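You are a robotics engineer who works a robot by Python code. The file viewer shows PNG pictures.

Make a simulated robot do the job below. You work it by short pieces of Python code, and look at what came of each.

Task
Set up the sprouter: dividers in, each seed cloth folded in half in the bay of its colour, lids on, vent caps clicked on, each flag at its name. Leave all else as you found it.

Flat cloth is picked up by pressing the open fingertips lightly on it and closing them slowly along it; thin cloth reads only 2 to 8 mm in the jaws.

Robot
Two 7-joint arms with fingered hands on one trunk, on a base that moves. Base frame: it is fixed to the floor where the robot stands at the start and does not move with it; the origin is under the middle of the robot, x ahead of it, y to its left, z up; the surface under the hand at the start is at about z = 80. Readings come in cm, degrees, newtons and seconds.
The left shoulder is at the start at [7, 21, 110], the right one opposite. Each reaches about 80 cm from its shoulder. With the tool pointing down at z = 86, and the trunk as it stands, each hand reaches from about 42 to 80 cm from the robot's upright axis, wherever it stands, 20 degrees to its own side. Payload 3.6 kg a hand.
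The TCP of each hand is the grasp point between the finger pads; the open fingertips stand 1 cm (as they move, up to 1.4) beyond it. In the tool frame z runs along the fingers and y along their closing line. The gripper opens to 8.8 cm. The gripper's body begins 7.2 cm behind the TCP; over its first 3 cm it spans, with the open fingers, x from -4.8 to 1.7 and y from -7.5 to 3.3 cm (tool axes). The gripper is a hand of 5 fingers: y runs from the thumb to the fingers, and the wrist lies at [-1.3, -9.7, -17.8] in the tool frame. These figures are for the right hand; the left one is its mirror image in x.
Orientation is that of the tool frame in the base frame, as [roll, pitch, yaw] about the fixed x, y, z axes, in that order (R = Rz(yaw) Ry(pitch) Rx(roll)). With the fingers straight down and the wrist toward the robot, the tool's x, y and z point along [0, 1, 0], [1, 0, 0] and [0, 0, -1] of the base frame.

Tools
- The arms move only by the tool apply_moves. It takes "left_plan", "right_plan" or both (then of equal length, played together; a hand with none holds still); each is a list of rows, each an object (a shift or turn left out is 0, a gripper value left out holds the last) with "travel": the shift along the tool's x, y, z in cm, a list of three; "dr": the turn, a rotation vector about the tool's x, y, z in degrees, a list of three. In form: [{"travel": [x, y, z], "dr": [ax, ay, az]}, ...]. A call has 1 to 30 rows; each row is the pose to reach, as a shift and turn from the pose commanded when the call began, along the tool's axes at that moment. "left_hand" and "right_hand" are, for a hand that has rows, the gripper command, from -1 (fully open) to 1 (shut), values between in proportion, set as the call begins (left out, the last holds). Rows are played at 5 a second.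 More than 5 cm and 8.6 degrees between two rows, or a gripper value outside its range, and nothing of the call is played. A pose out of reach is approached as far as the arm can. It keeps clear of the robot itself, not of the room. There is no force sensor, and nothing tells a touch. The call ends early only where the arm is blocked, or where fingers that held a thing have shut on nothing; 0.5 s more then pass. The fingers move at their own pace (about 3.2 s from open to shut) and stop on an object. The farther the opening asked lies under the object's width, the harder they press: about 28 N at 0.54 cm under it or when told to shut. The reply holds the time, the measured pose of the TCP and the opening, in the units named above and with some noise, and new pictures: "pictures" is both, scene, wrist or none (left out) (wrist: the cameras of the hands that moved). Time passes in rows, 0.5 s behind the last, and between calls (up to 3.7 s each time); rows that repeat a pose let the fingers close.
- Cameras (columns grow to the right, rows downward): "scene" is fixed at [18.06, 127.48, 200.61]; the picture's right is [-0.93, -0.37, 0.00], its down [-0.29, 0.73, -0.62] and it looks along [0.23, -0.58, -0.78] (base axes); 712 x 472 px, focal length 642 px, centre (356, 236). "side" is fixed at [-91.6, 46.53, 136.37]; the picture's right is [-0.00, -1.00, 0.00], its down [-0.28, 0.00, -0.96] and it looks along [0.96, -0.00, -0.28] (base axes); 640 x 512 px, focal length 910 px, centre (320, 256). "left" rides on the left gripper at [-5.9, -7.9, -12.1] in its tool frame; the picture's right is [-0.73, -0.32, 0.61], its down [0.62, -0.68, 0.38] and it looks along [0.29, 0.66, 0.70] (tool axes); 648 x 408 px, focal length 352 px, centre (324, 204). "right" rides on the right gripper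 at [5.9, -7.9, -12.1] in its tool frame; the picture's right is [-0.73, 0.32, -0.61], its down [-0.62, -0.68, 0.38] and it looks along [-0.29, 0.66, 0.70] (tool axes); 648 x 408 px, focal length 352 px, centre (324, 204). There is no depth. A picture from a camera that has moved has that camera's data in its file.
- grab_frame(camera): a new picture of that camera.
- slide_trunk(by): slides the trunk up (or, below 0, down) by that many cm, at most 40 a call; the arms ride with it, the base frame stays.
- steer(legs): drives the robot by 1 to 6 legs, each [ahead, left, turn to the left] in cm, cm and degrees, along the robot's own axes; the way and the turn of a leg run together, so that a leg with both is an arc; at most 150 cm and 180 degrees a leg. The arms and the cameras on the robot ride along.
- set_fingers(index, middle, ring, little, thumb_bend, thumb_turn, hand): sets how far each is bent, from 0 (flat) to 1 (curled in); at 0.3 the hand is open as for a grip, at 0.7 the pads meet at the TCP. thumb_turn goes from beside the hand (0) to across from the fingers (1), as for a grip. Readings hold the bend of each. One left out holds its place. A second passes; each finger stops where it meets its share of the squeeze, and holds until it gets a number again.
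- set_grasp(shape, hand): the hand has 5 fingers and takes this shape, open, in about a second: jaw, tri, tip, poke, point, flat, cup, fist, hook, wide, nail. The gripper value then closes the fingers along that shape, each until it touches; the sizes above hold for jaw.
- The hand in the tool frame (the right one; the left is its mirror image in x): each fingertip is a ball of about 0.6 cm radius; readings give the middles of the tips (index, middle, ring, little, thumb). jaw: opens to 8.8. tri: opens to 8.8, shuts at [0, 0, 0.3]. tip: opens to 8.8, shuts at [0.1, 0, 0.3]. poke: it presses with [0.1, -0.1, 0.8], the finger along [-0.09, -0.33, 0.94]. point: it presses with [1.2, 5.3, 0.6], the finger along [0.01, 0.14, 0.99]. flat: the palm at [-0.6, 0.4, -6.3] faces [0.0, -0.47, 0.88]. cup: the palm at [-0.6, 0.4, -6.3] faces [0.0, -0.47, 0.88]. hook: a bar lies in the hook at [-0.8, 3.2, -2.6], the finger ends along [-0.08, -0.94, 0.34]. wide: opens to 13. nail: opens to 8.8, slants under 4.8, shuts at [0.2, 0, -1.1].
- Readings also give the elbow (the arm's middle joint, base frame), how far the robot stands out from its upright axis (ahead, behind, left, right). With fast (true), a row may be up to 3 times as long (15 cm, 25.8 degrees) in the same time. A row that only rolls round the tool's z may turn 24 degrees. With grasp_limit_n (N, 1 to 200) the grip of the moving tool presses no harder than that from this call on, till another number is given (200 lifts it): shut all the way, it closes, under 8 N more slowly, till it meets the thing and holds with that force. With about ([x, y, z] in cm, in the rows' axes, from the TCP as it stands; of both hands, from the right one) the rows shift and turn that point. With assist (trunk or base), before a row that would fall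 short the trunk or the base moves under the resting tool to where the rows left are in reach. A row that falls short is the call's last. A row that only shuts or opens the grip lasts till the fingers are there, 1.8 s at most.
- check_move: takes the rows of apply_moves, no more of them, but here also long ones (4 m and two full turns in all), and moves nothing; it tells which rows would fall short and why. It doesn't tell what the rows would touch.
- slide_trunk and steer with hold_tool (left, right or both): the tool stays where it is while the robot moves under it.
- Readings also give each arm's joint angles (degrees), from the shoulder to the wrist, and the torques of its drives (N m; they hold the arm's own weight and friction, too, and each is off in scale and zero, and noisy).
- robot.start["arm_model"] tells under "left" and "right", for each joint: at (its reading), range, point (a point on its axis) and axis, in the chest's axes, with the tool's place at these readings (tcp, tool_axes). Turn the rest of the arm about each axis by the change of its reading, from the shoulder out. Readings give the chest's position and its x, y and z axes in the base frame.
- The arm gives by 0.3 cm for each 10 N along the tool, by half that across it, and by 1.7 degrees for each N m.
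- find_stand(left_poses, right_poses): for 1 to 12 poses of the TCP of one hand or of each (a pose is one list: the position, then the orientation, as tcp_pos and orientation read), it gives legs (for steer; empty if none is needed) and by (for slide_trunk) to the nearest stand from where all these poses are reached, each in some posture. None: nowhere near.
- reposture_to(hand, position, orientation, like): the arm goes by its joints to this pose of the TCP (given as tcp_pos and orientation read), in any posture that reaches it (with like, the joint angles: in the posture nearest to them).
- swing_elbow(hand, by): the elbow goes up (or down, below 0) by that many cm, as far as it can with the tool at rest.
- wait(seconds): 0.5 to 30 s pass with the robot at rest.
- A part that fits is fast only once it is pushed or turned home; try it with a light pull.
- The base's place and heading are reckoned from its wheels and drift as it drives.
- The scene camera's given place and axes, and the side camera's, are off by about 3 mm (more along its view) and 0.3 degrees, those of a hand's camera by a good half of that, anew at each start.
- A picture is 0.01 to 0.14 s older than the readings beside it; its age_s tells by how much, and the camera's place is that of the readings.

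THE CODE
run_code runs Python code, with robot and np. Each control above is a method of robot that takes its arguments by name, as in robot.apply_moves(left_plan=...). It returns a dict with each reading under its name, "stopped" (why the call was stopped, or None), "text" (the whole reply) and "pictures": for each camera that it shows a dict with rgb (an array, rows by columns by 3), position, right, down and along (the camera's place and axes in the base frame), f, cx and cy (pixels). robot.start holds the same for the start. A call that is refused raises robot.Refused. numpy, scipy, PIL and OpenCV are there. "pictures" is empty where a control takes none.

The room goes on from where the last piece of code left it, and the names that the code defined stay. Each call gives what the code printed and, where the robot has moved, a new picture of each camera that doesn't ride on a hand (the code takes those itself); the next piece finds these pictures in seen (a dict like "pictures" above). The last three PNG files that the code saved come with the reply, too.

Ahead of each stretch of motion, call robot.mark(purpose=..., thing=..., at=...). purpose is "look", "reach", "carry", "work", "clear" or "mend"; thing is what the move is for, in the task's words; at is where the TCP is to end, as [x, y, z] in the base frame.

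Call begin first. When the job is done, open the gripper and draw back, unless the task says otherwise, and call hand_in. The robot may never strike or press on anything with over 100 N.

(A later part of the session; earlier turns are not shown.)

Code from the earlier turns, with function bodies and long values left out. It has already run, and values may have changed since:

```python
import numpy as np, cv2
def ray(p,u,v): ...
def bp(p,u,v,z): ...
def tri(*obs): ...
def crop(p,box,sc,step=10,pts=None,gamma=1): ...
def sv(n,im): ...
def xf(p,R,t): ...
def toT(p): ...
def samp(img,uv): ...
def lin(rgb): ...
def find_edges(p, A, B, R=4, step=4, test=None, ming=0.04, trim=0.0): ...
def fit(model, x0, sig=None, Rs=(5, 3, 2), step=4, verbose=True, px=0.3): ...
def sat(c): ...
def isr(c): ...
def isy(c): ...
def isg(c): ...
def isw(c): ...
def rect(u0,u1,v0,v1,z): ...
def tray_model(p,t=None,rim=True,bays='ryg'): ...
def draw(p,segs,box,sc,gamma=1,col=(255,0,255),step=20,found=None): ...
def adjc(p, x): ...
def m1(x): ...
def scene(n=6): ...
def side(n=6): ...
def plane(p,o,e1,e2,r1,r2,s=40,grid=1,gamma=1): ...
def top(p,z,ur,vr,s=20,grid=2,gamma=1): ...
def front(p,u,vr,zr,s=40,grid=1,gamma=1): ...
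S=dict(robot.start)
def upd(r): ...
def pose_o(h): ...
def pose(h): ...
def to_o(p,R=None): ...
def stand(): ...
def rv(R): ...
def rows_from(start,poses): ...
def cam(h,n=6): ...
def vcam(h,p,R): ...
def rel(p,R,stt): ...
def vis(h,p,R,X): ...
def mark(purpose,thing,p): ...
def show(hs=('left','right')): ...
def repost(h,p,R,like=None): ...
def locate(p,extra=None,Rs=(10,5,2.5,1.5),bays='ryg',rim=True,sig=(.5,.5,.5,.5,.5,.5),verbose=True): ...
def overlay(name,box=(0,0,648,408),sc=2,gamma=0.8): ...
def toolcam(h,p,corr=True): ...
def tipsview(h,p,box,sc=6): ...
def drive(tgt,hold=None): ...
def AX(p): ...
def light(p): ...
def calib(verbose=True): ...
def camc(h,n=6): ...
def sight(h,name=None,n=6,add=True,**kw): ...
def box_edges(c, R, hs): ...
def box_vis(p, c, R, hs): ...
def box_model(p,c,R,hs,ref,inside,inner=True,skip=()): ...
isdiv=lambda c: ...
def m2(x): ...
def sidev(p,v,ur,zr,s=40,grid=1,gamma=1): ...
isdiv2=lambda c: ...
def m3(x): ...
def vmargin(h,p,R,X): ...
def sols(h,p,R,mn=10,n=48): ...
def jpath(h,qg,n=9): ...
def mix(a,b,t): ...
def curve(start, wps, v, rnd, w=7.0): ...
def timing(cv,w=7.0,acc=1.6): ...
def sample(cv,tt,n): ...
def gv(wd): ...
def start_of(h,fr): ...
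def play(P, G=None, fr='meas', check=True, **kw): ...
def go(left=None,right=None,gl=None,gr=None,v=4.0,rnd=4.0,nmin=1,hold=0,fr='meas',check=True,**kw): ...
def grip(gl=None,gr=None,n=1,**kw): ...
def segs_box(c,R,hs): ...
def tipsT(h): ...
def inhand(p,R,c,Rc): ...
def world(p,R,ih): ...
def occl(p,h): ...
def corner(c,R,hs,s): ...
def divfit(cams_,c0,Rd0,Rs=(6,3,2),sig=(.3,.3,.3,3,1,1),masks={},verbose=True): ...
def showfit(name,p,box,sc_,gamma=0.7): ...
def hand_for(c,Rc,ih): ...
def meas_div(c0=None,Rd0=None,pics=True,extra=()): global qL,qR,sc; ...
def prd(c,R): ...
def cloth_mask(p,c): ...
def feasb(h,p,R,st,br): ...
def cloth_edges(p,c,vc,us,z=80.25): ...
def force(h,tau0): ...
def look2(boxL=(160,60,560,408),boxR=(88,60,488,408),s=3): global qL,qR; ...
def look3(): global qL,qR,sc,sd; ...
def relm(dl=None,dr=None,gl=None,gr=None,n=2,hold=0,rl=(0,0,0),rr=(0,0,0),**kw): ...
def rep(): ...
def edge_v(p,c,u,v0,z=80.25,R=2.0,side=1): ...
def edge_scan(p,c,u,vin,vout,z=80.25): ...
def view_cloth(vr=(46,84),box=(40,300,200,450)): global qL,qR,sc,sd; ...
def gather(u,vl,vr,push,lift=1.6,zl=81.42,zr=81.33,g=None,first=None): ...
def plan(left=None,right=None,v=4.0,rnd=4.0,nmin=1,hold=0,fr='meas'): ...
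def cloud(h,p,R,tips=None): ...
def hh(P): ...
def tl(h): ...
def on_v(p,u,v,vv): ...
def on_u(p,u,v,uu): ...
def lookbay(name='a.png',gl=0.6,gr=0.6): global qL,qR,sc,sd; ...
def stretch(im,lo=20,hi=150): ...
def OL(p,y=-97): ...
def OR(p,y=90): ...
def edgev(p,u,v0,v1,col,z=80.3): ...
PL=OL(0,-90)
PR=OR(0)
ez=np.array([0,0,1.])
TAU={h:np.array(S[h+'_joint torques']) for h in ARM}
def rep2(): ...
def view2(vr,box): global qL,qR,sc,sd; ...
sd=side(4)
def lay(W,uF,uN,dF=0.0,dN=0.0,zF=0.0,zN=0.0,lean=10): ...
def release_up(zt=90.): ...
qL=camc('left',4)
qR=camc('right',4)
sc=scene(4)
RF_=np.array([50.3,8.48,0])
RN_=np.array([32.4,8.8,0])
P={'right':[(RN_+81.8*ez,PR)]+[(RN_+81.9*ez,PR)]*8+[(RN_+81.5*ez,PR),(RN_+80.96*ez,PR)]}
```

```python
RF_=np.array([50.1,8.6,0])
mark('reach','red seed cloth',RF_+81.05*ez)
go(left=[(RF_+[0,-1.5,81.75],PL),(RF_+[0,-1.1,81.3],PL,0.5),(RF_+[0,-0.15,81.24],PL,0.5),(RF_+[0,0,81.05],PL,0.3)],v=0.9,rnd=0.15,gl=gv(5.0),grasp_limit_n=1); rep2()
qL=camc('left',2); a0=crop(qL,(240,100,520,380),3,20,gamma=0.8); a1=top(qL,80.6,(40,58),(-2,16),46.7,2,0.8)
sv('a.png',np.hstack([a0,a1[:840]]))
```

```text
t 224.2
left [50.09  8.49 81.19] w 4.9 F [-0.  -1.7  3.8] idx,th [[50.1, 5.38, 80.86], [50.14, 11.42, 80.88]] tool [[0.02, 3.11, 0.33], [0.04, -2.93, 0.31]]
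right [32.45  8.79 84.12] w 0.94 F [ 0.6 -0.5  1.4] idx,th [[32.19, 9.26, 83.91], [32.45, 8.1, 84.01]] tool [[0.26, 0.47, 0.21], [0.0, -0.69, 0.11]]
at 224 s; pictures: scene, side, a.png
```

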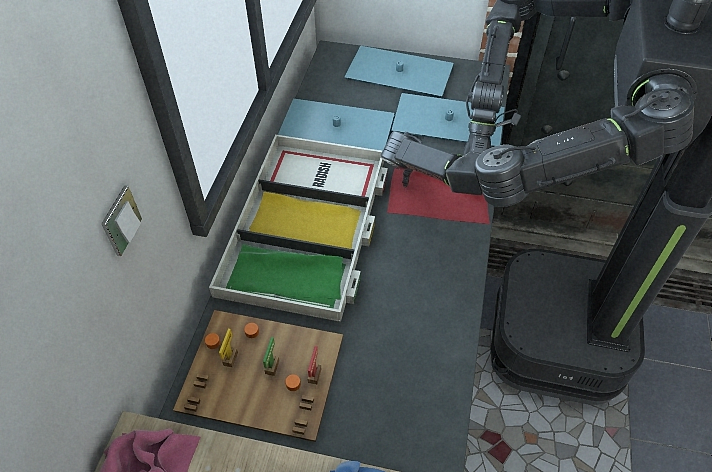

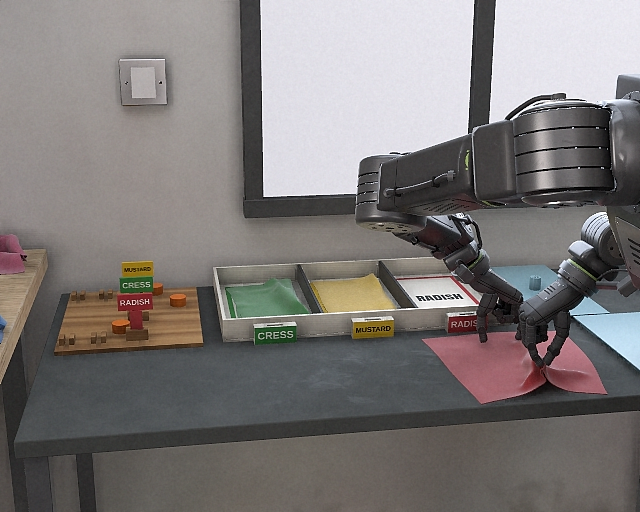

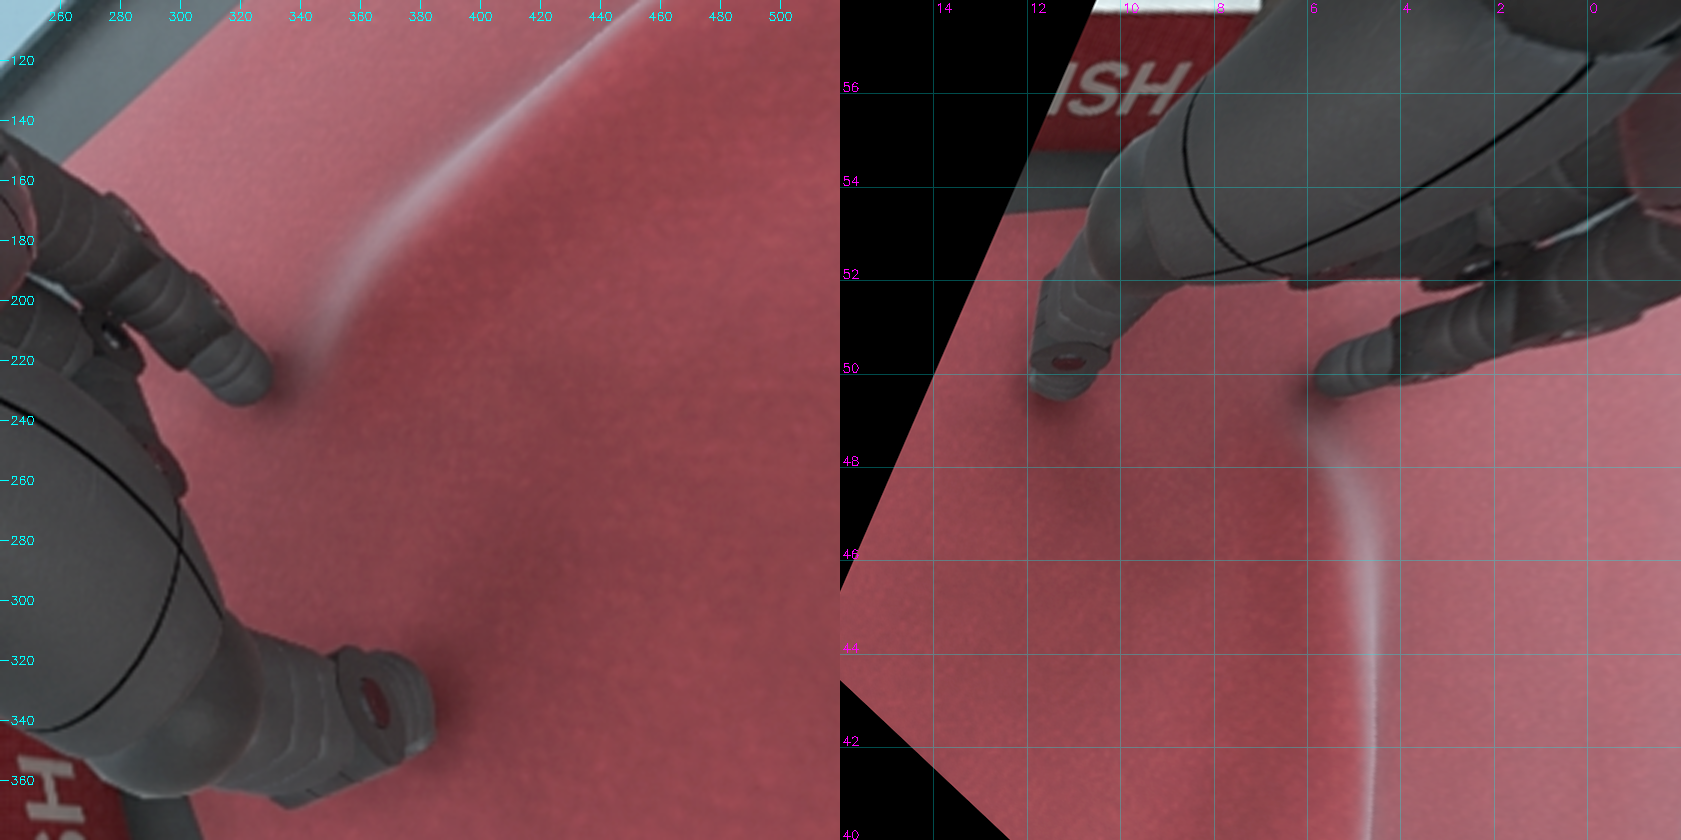

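```python
mark('work','red seed cloth',RF_+81.05*ez)
r=relm(dl=(0,0,0),gl=1,n=1,hold=4,grasp_limit_n=7); rep2()
view2((-8,24),(410,270,640,446)); sv('c.png',crop(qL,(240,140,480,380),3.5,20,gamma=0.8))
for u in (46,48,50.5,52):
    print(u,'R-edge: qL',edgev(qL,u,0,-4.5,'r'),'| L-edge: sc',edgev(sc,u,18,22.8,'r'))
```

```text
t 229.2
left [50.09  8.6  81.11] w 1.12 F [-0.   0.2  1.8] idx,th [[50.03, 7.56, 80.84], [49.95, 8.65, 81.12]] tool [[-0.06, 1.04, 0.27], [-0.14, -0.05, -0.01]]
right [32.45  8.83 84.12] w 0.94 F [-0.3 -0.7  1.4] idx,th [[32.19, 9.31, 83.91], [32.45, 8.14, 84.01]] tool [[0.26, 0.47, 0.21], [0.0, -0.69, 0.11]]
46 R-edge: qL -2.55 | L-edge: sc 19.28
48 R-edge: qL -2.59 | L-edge: sc 19.12
50.5 R-edge: qL -2.66 | L-edge: sc 19.0
52 R-edge: qL -1.65 | L-edge: sc 18.96
at 230 s; pictures: scene, side, b.png, a.png, c.png
```

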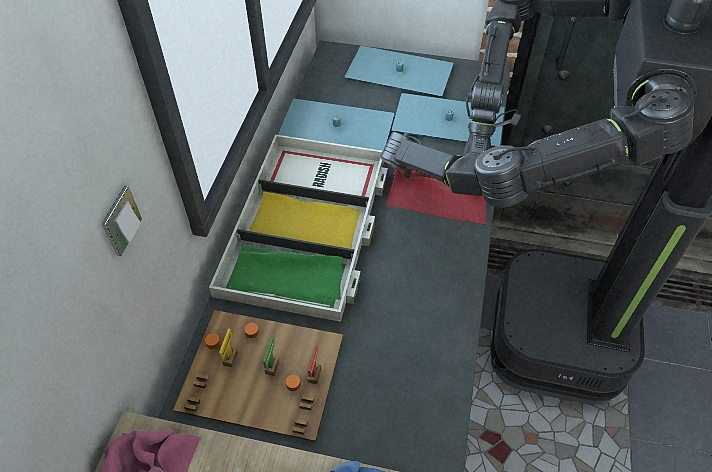

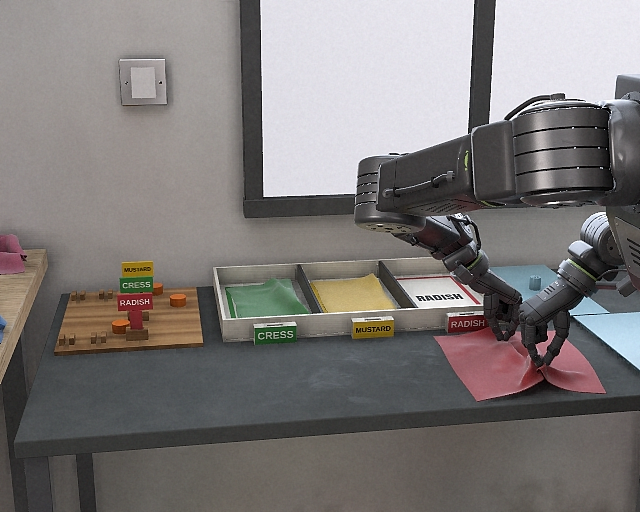

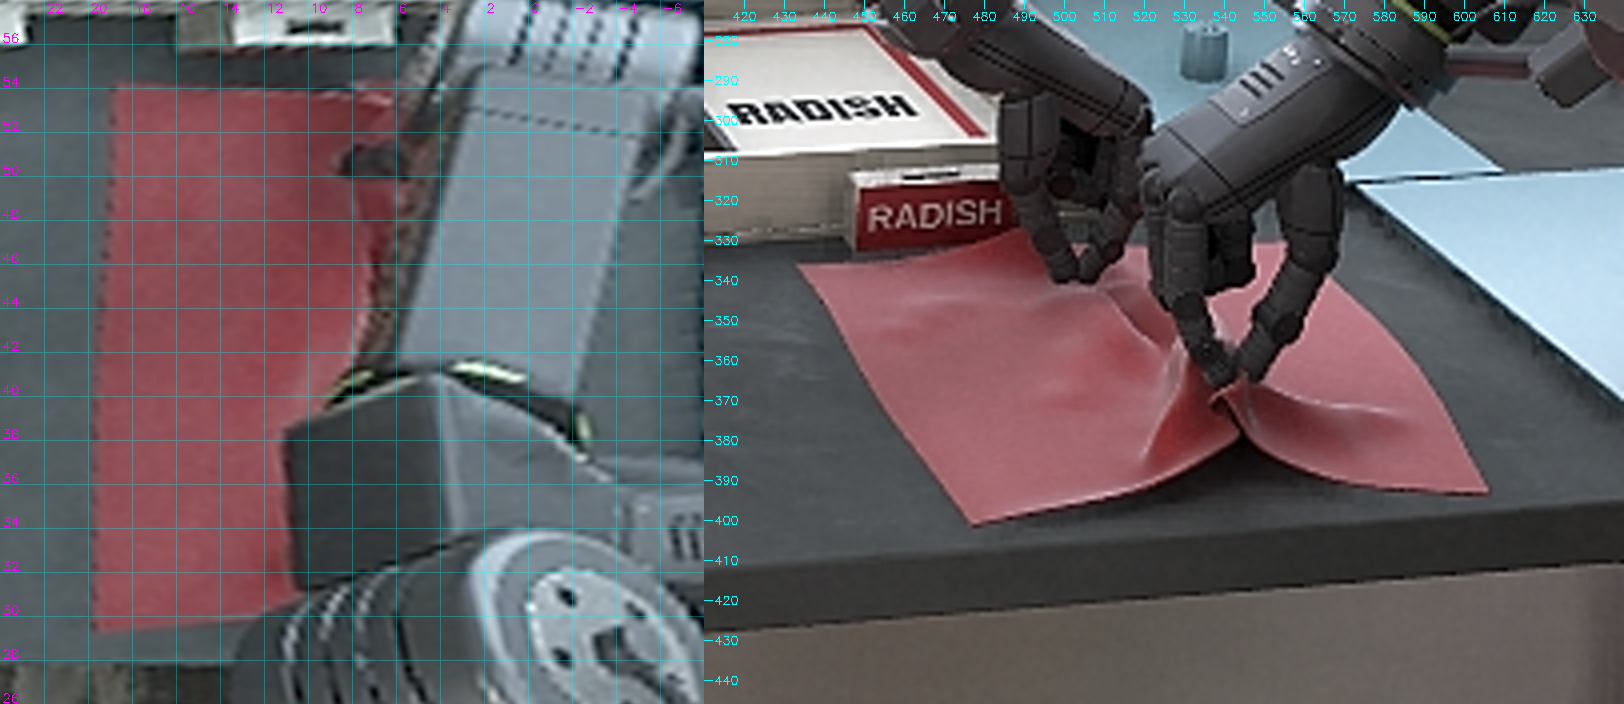

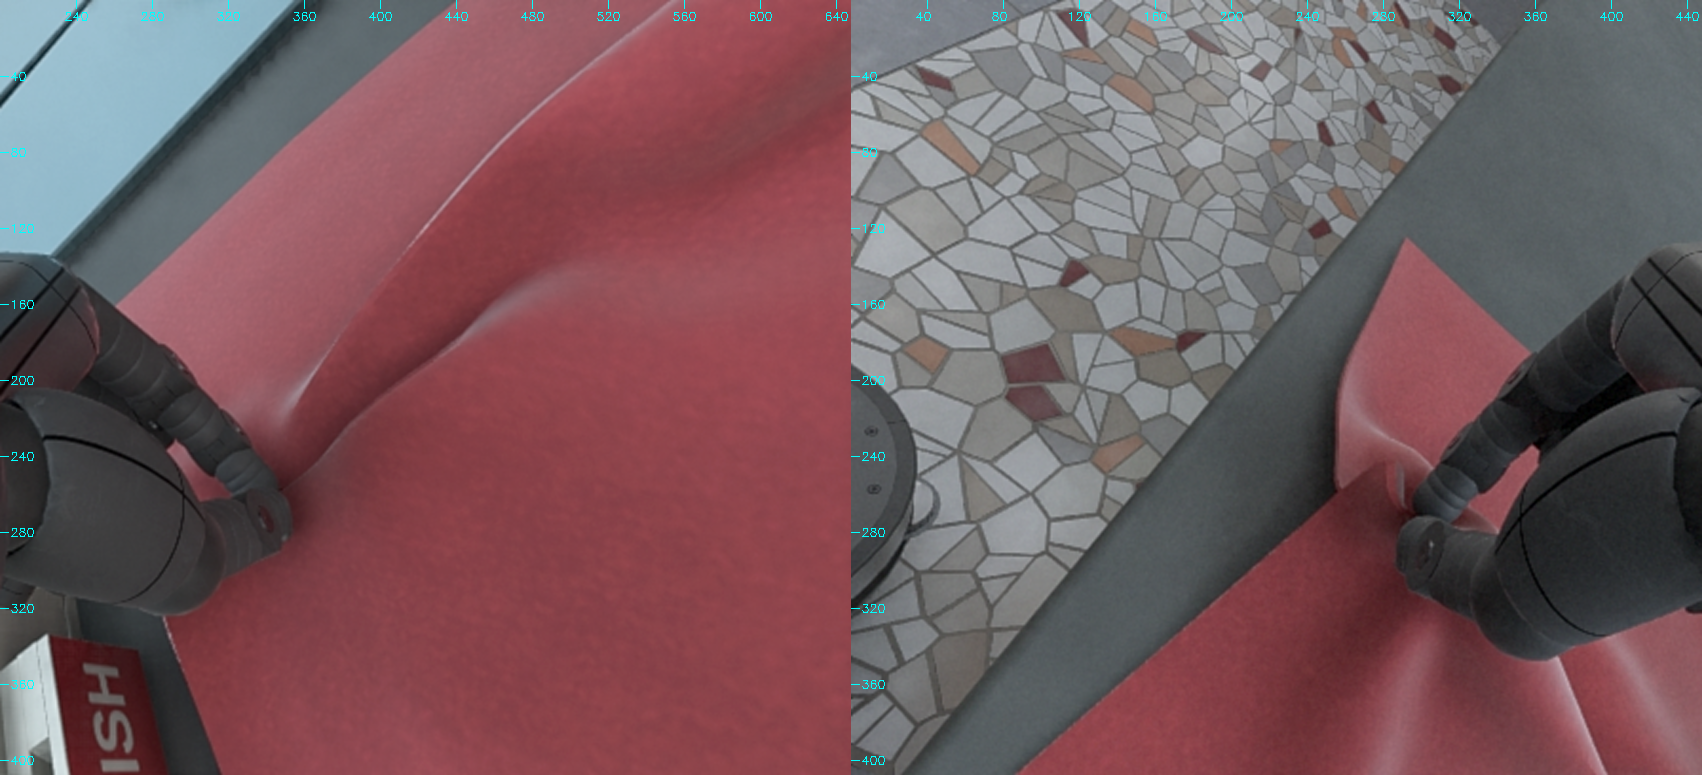

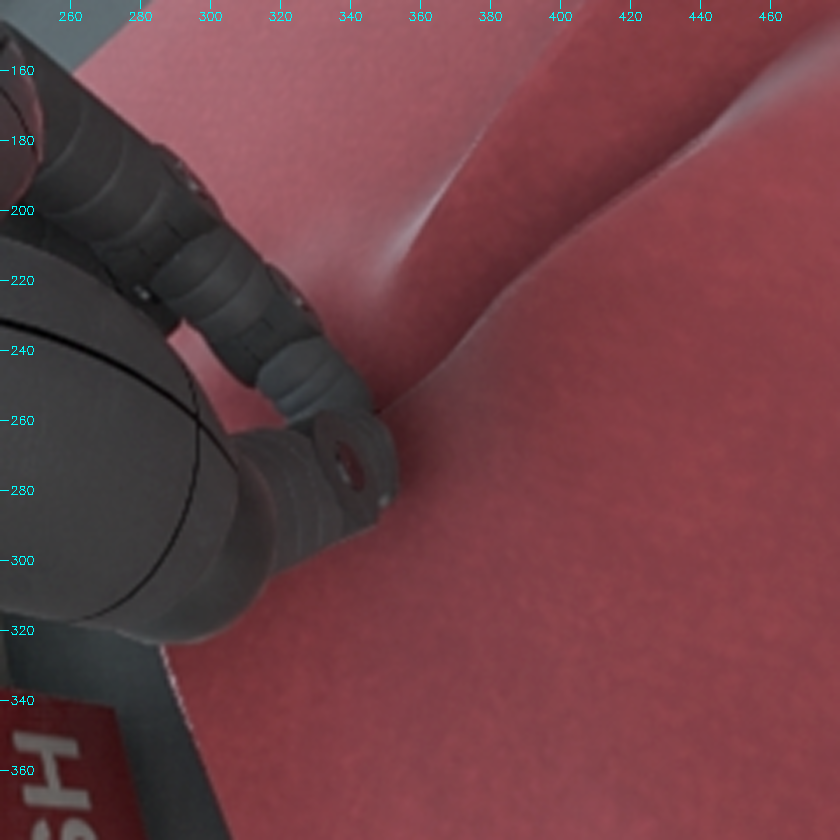

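```python
mark('carry','red seed cloth',(50.1,8.8,84.2))
r=relm(dl=(0,0.2,3.15),n=6); rep2()
view2((-8,24),(410,270,640,446))
```

```text
STOPPED stopped in row 6 (left hand): the held thing left the tool; the commanded pose is now the measured one
t 232.1
left [50.08  8.85 84.02] w 0.0 F [ 0.7 -0.7 -1. ] idx,th [[49.99, 8.23, 83.64], [50.07, 9.25, 83.8]] tool [[-0.09, 0.62, 0.38], [-0.01, -0.4, 0.22]]
right [32.46  8.83 84.12] w 0.94 F [ 0.1 -0.1  0.8] idx,th [[32.2, 9.3, 83.91], [32.46, 8.14, 84.01]] tool [[0.26, 0.47, 0.21], [0.0, -0.69, 0.11]]
at 233 s; pictures: scene, side, b.png, a.png
```

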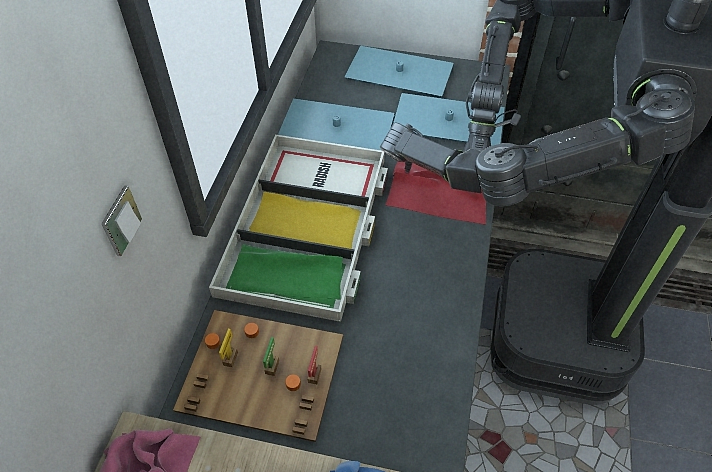

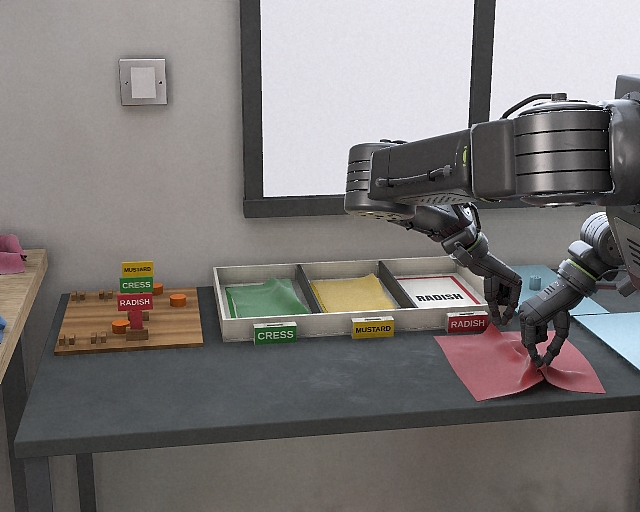

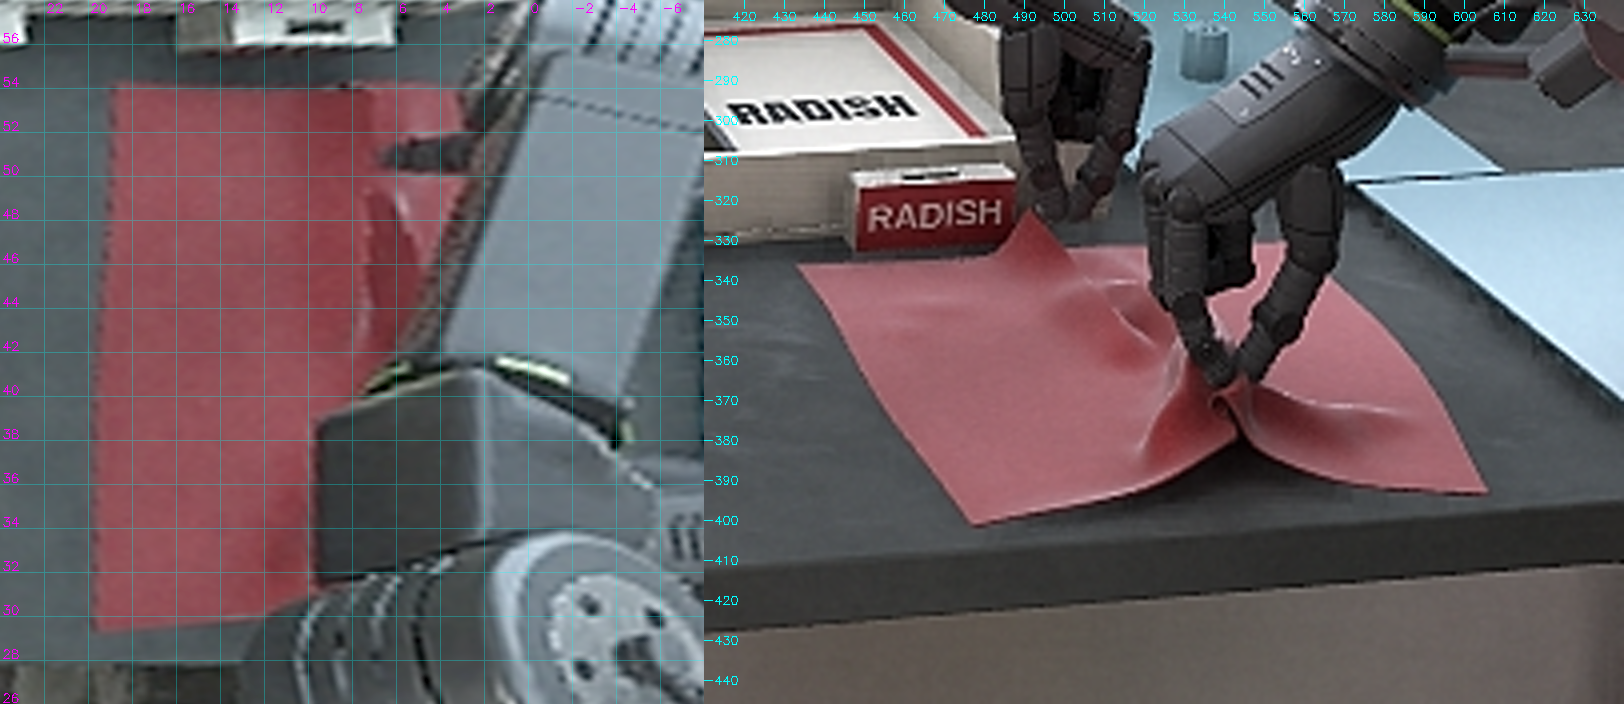

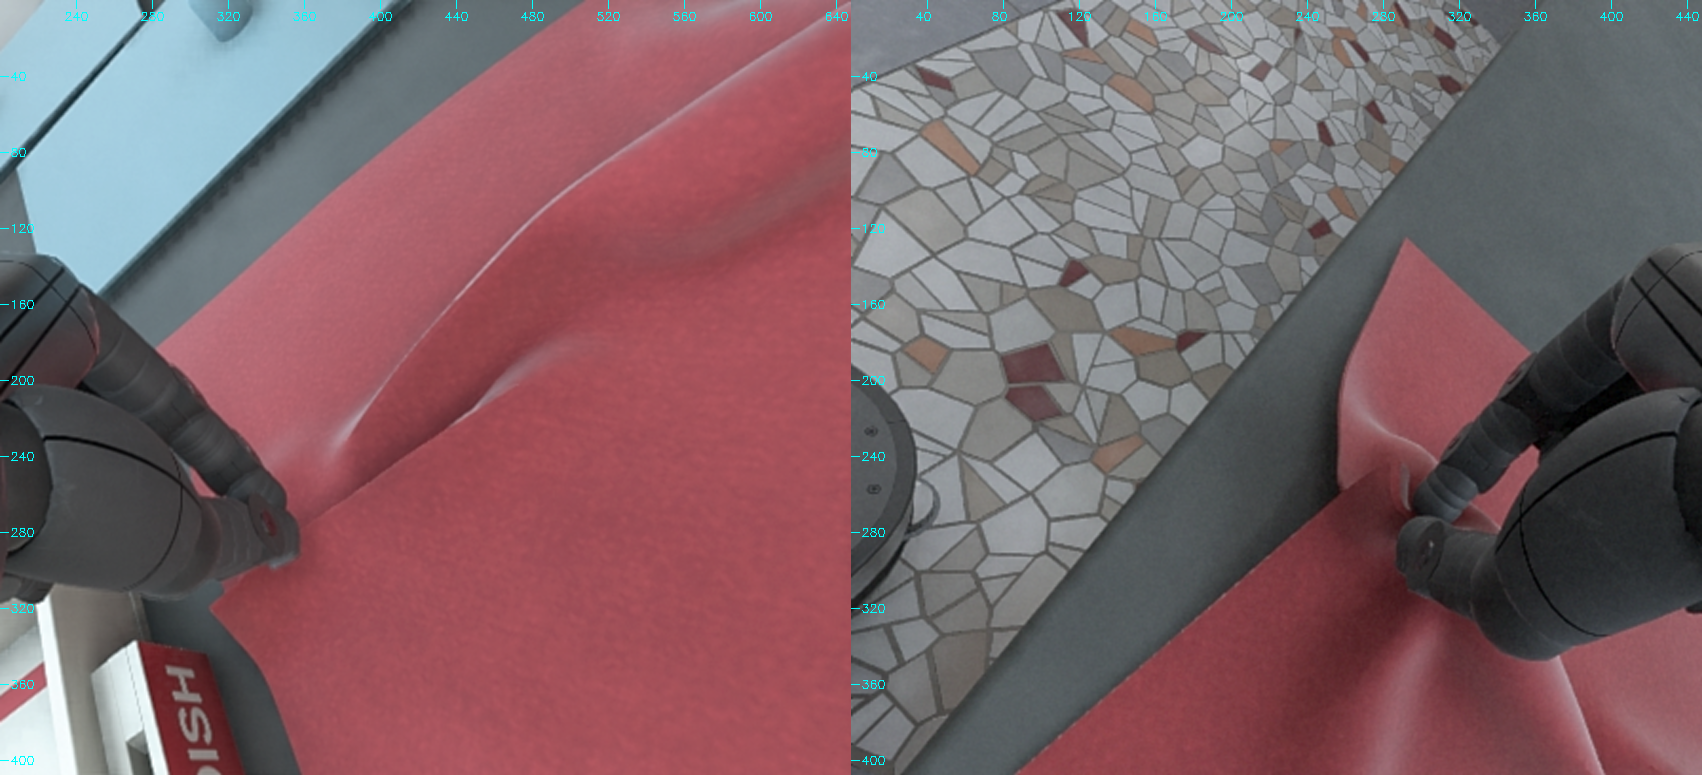

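```python
qL=camc('left',5); sd=side(8); sc=scene(8)
print('crest far',tri((qL,310,319.5),(sd,491.3,322)))
print('foot L',np.round(bp(qL,337,352,80.35),1),np.round(bp(sd,483,333.5,80.35),1),'cornerL',np.round(bp(sd,433,336.3,80.25),1),'cornerR',np.round(bp(sd,554,330.3,80.25),1))
sv('a.png',np.hstack([crop(sd,(465,305,565,375),10,10,gamma=0.9),top(sc,80.25,(42,56),(0,14),50,1,0.8)]))
sv('b.png',stretch(crop(qL,(280,150,540,380),4,20),30,200))
```

```text
crest far (array([52.87080157,  9.24226538, 82.80662728]), [0.10675089703241744, 0.10675089703240254])
foot L [53.5 10.1 80.4] [54.  10.3 80.4] cornerL [54.3 18.9 80.2] cornerR [53.7 -2.3 80.2]
at 239 s; pictures: a.png, b.png
```

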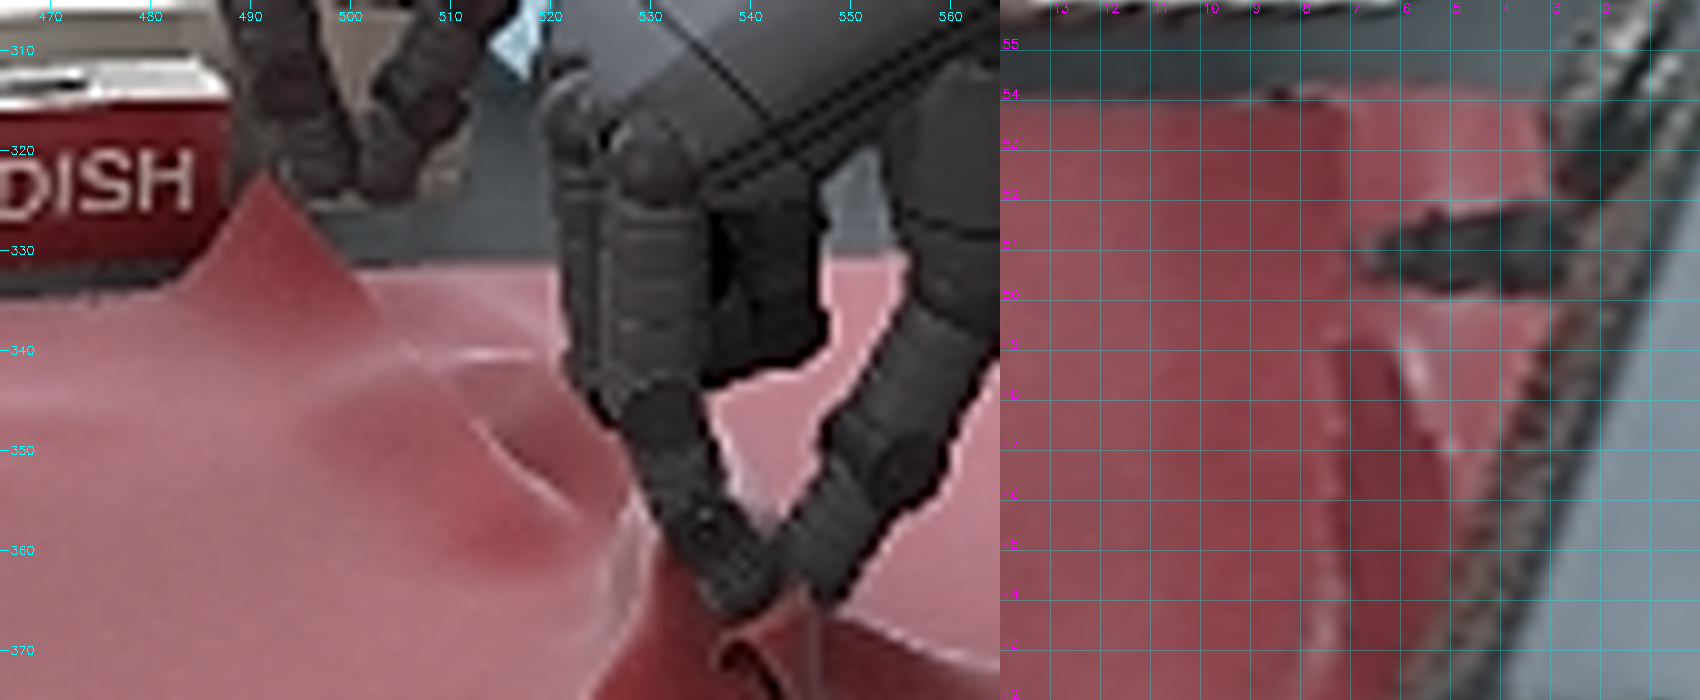

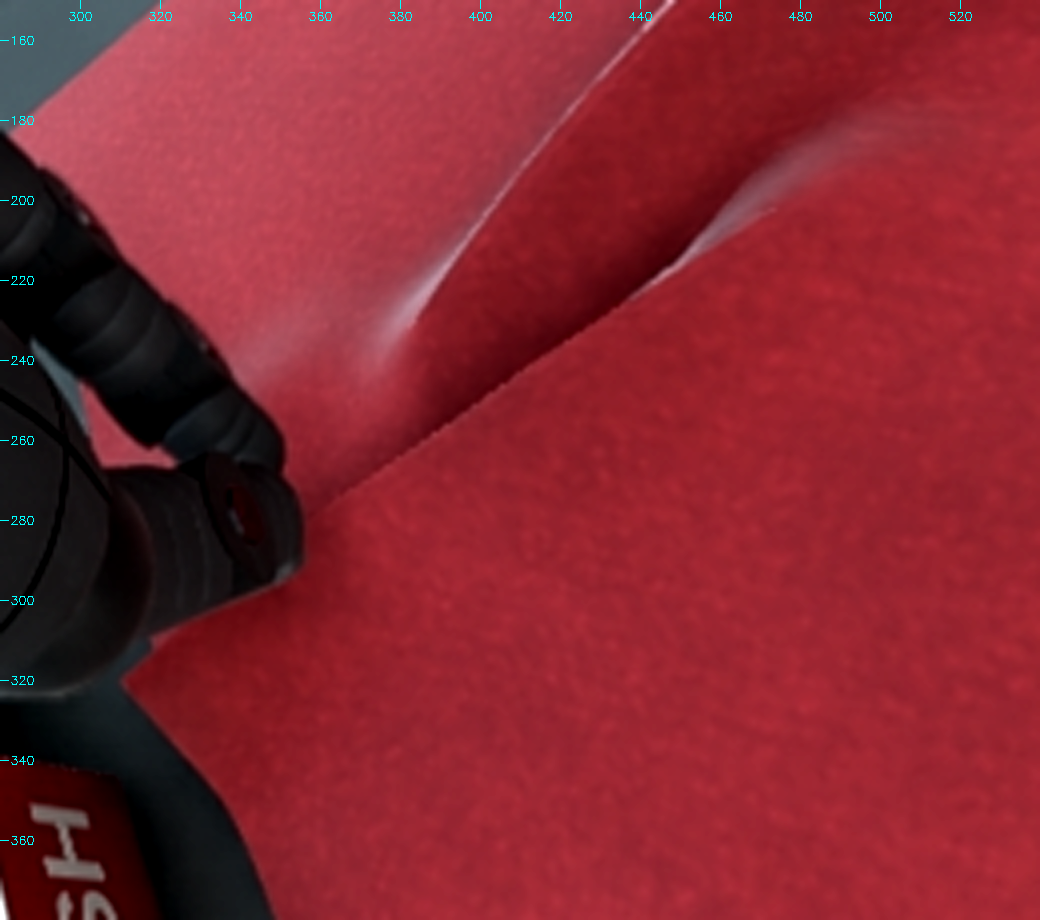

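```python
cs=sc['position']
for uv,vp in [((310,319.5),7.0),((330,303),7.1),((357,281),7.25),((395,254),7.35),((437,224),7.4)]:
    o,d=ray(qL,*uv); best=None
    for z in np.arange(80.3,84,0.02):
        X=o+d*(z-o[2])/d[2]; Y=X+[0.35,0.15,0]; Q=cs+(Y-cs)*(80.25-cs[2])/(Y[2]-cs[2]); e=abs(Q[1]-vp)
        if best is None or e<best[0]: best=(e,X)
    print(uv,np.round(best[1],2),round(best[0],2))
```

```text
(310, 319.5) [53.18  8.86 82.34] 0.0
(330, 303) [52.04  8.54 81.9 ] 0.0
(357, 281) [50.47  8.1  81.3 ] 0.0
(395, 254) [48.08  8.09 81.18] 0.0
(437, 224) [45.61  8.14 81.18] 0.0
at 239 s; pictures: none, as the robot has not moved
```

```python
F2=np.array([51.9,9.1,0])
mark('mend','red seed cloth',F2+81.24*ez)
go(left=[(F2+[-0.6,0,84.0],PL,0.3),(F2+83.3*ez,PL,0.35),(F2+81.24*ez,PL,0.7)],v=0.7,rnd=0.3,gl=gv(4.0)); rep2()
qL=camc('left',2); a0=crop(qL,(240,140,480,380),3.5,20,gamma=0.8)
r=relm(dl=(0,0,0),gl=1,n=1,hold=3,grasp_limit_n=7.5); rep2()
view2((-8,24),(410,270,640,446)); sv('c.png',np.hstack([a0,crop(qL,(240,140,480,380),3.5,20,gamma=0.8)]))
```

```text
t 242.0
left [51.91  9.09 81.26] w 4.03 F [ 0.7 -0.5  0.7] idx,th [[51.85, 6.5, 80.97], [51.89, 11.79, 80.95]] tool [[-0.05, 2.59, 0.29], [-0.02, -2.7, 0.3]]
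right [32.46  8.83 84.11] w 0.94 F [ 0.2 -0.3  1. ] idx,th [[32.31, 9.21, 83.95], [32.46, 8.14, 84.0]] tool [[0.15, 0.38, 0.16], [0.0, -0.69, 0.11]]
t 246.1
left [51.9   9.14 81.36] w 0.0 F [-0.2  0.5  2.8] idx,th [[51.78, 8.57, 80.96], [51.87, 9.62, 80.92]] tool [[-0.12, 0.57, 0.4], [-0.03, -0.48, 0.44]]
right [32.44  8.84 84.12] w 0.94 F [0.4 0.3 0.1] idx,th [[32.27, 9.18, 83.91], [32.44, 8.15, 84.01]] tool [[0.17, 0.34, 0.21], [0.0, -0.69, 0.11]]
at 246 s; pictures: scene, side, b.png, a.png, c.png
```

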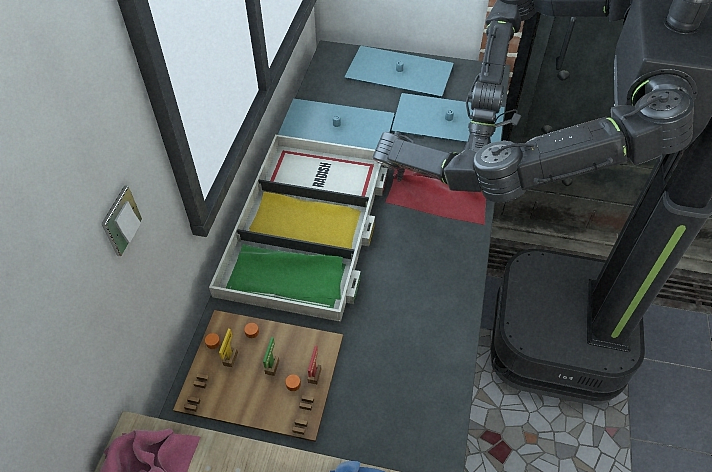

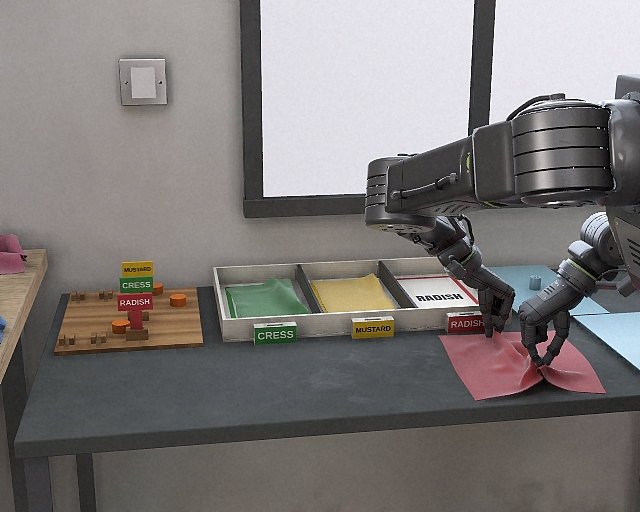

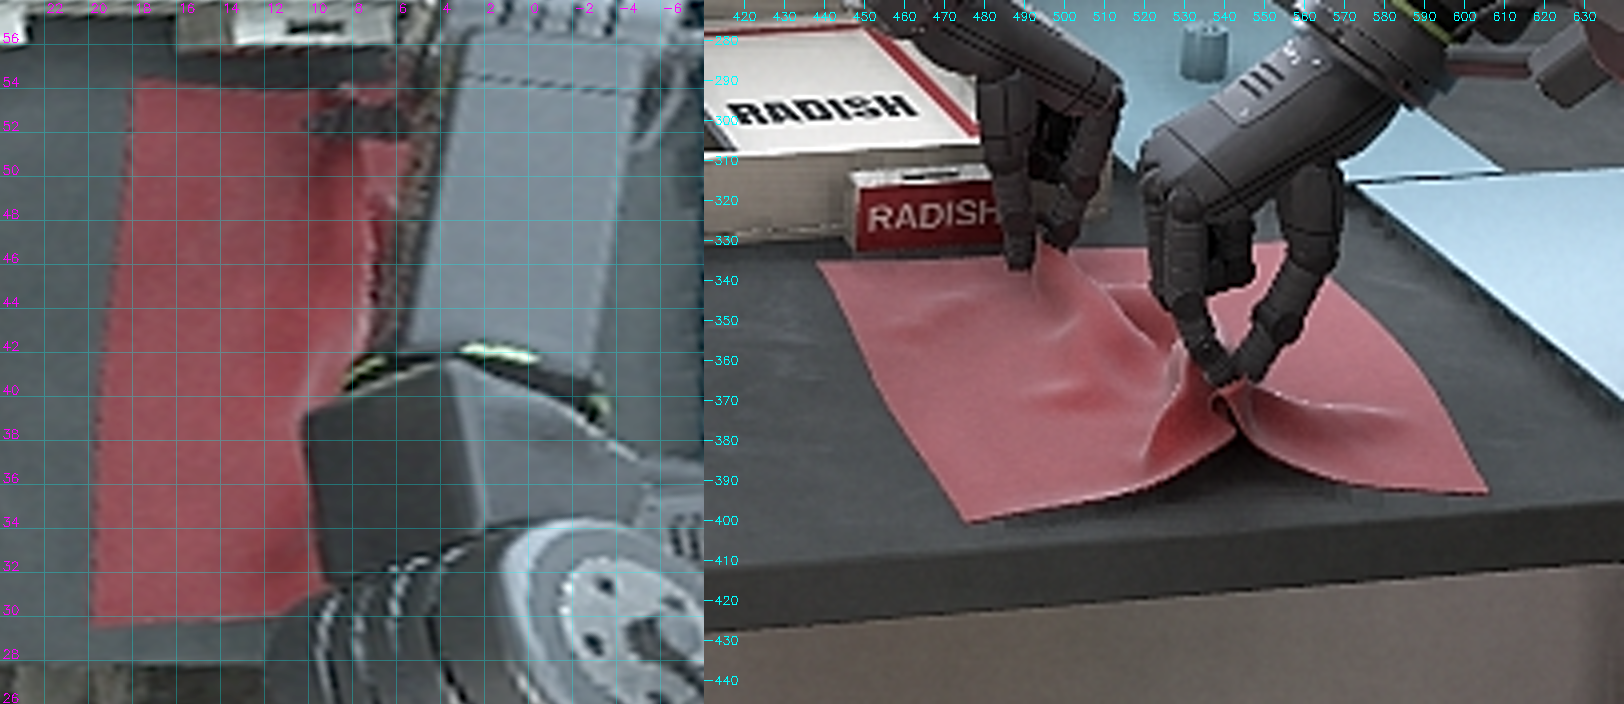

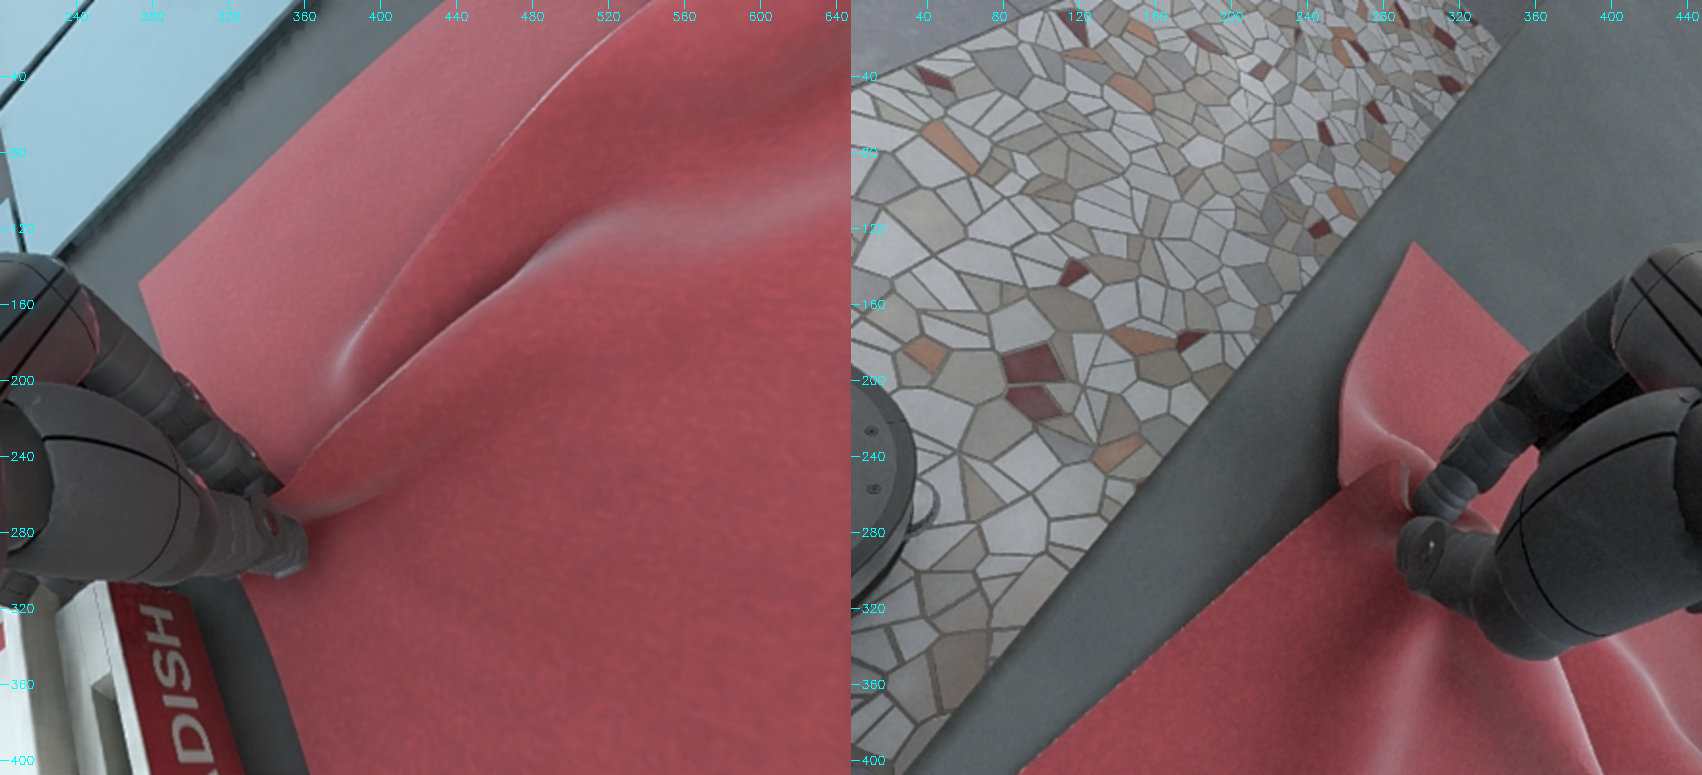

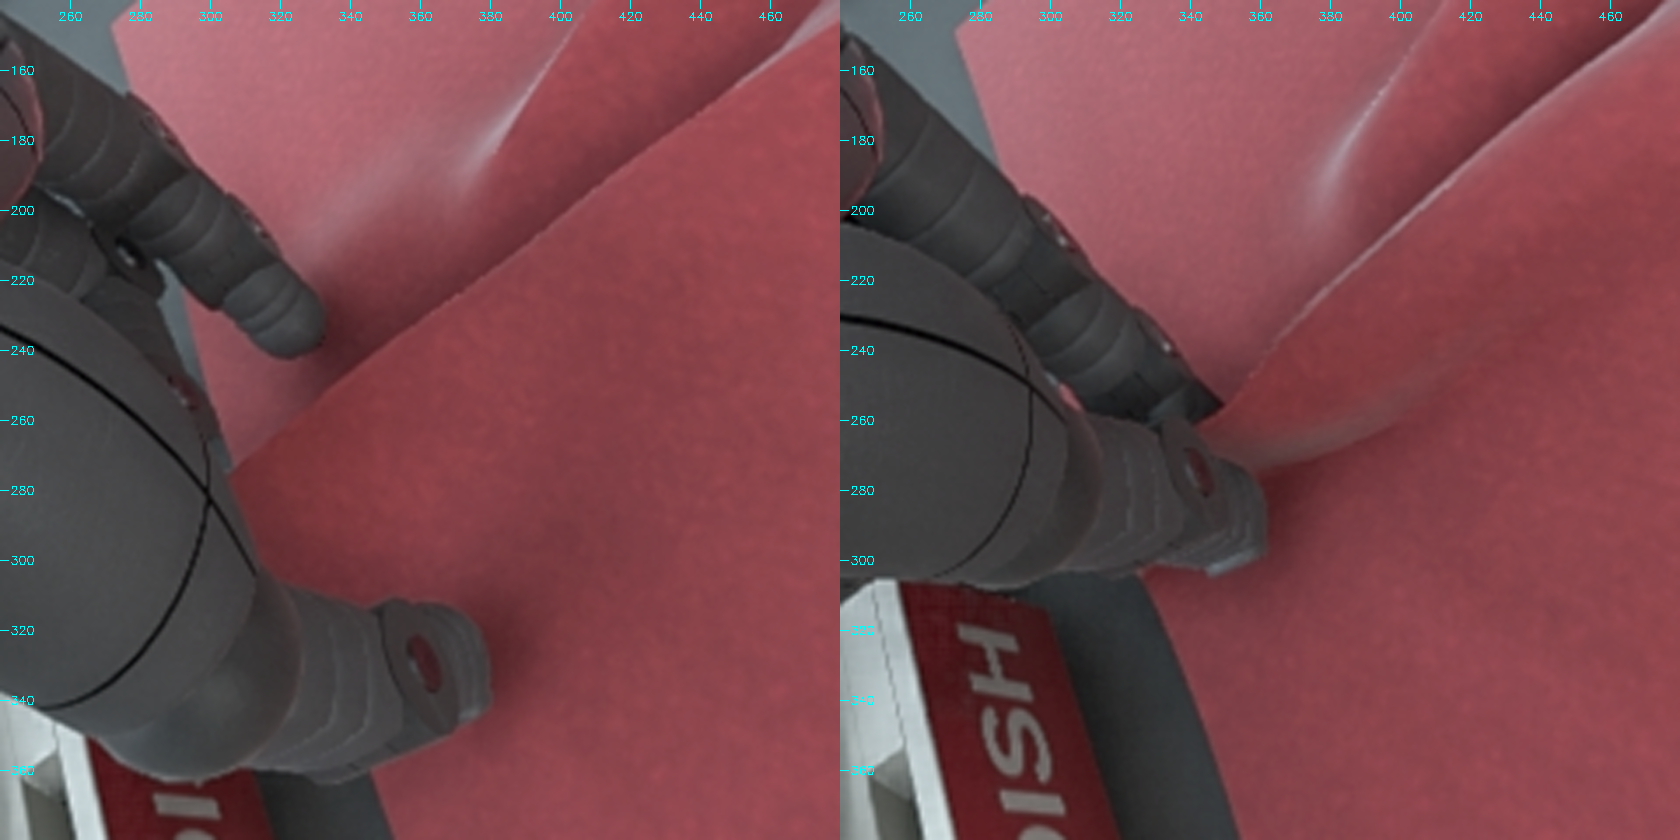

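```python
mark('carry','red seed cloth',(51.8,8.8,84.3))
r=relm(dl=(-0.2,-0.3,3.1),n=6); rep2()
view2((-8,24),(410,270,640,446))
```

```text
t 247.7
left [51.66  8.76 84.32] w 0.0 F [ 0.7 -1.1 -1.6] idx,th [[51.63, 8.3, 83.93], [51.63, 9.24, 83.88]] tool [[-0.03, 0.46, 0.39], [-0.03, -0.48, 0.44]]
right [32.46  8.83 84.12] w 0.94 F [ 0.4 -0.   0.4] idx,th [[32.27, 9.11, 84.0], [32.46, 8.14, 84.01]] tool [[0.19, 0.28, 0.12], [0.0, -0.69, 0.11]]
at 249 s; pictures: scene, side, b.png, a.png
```

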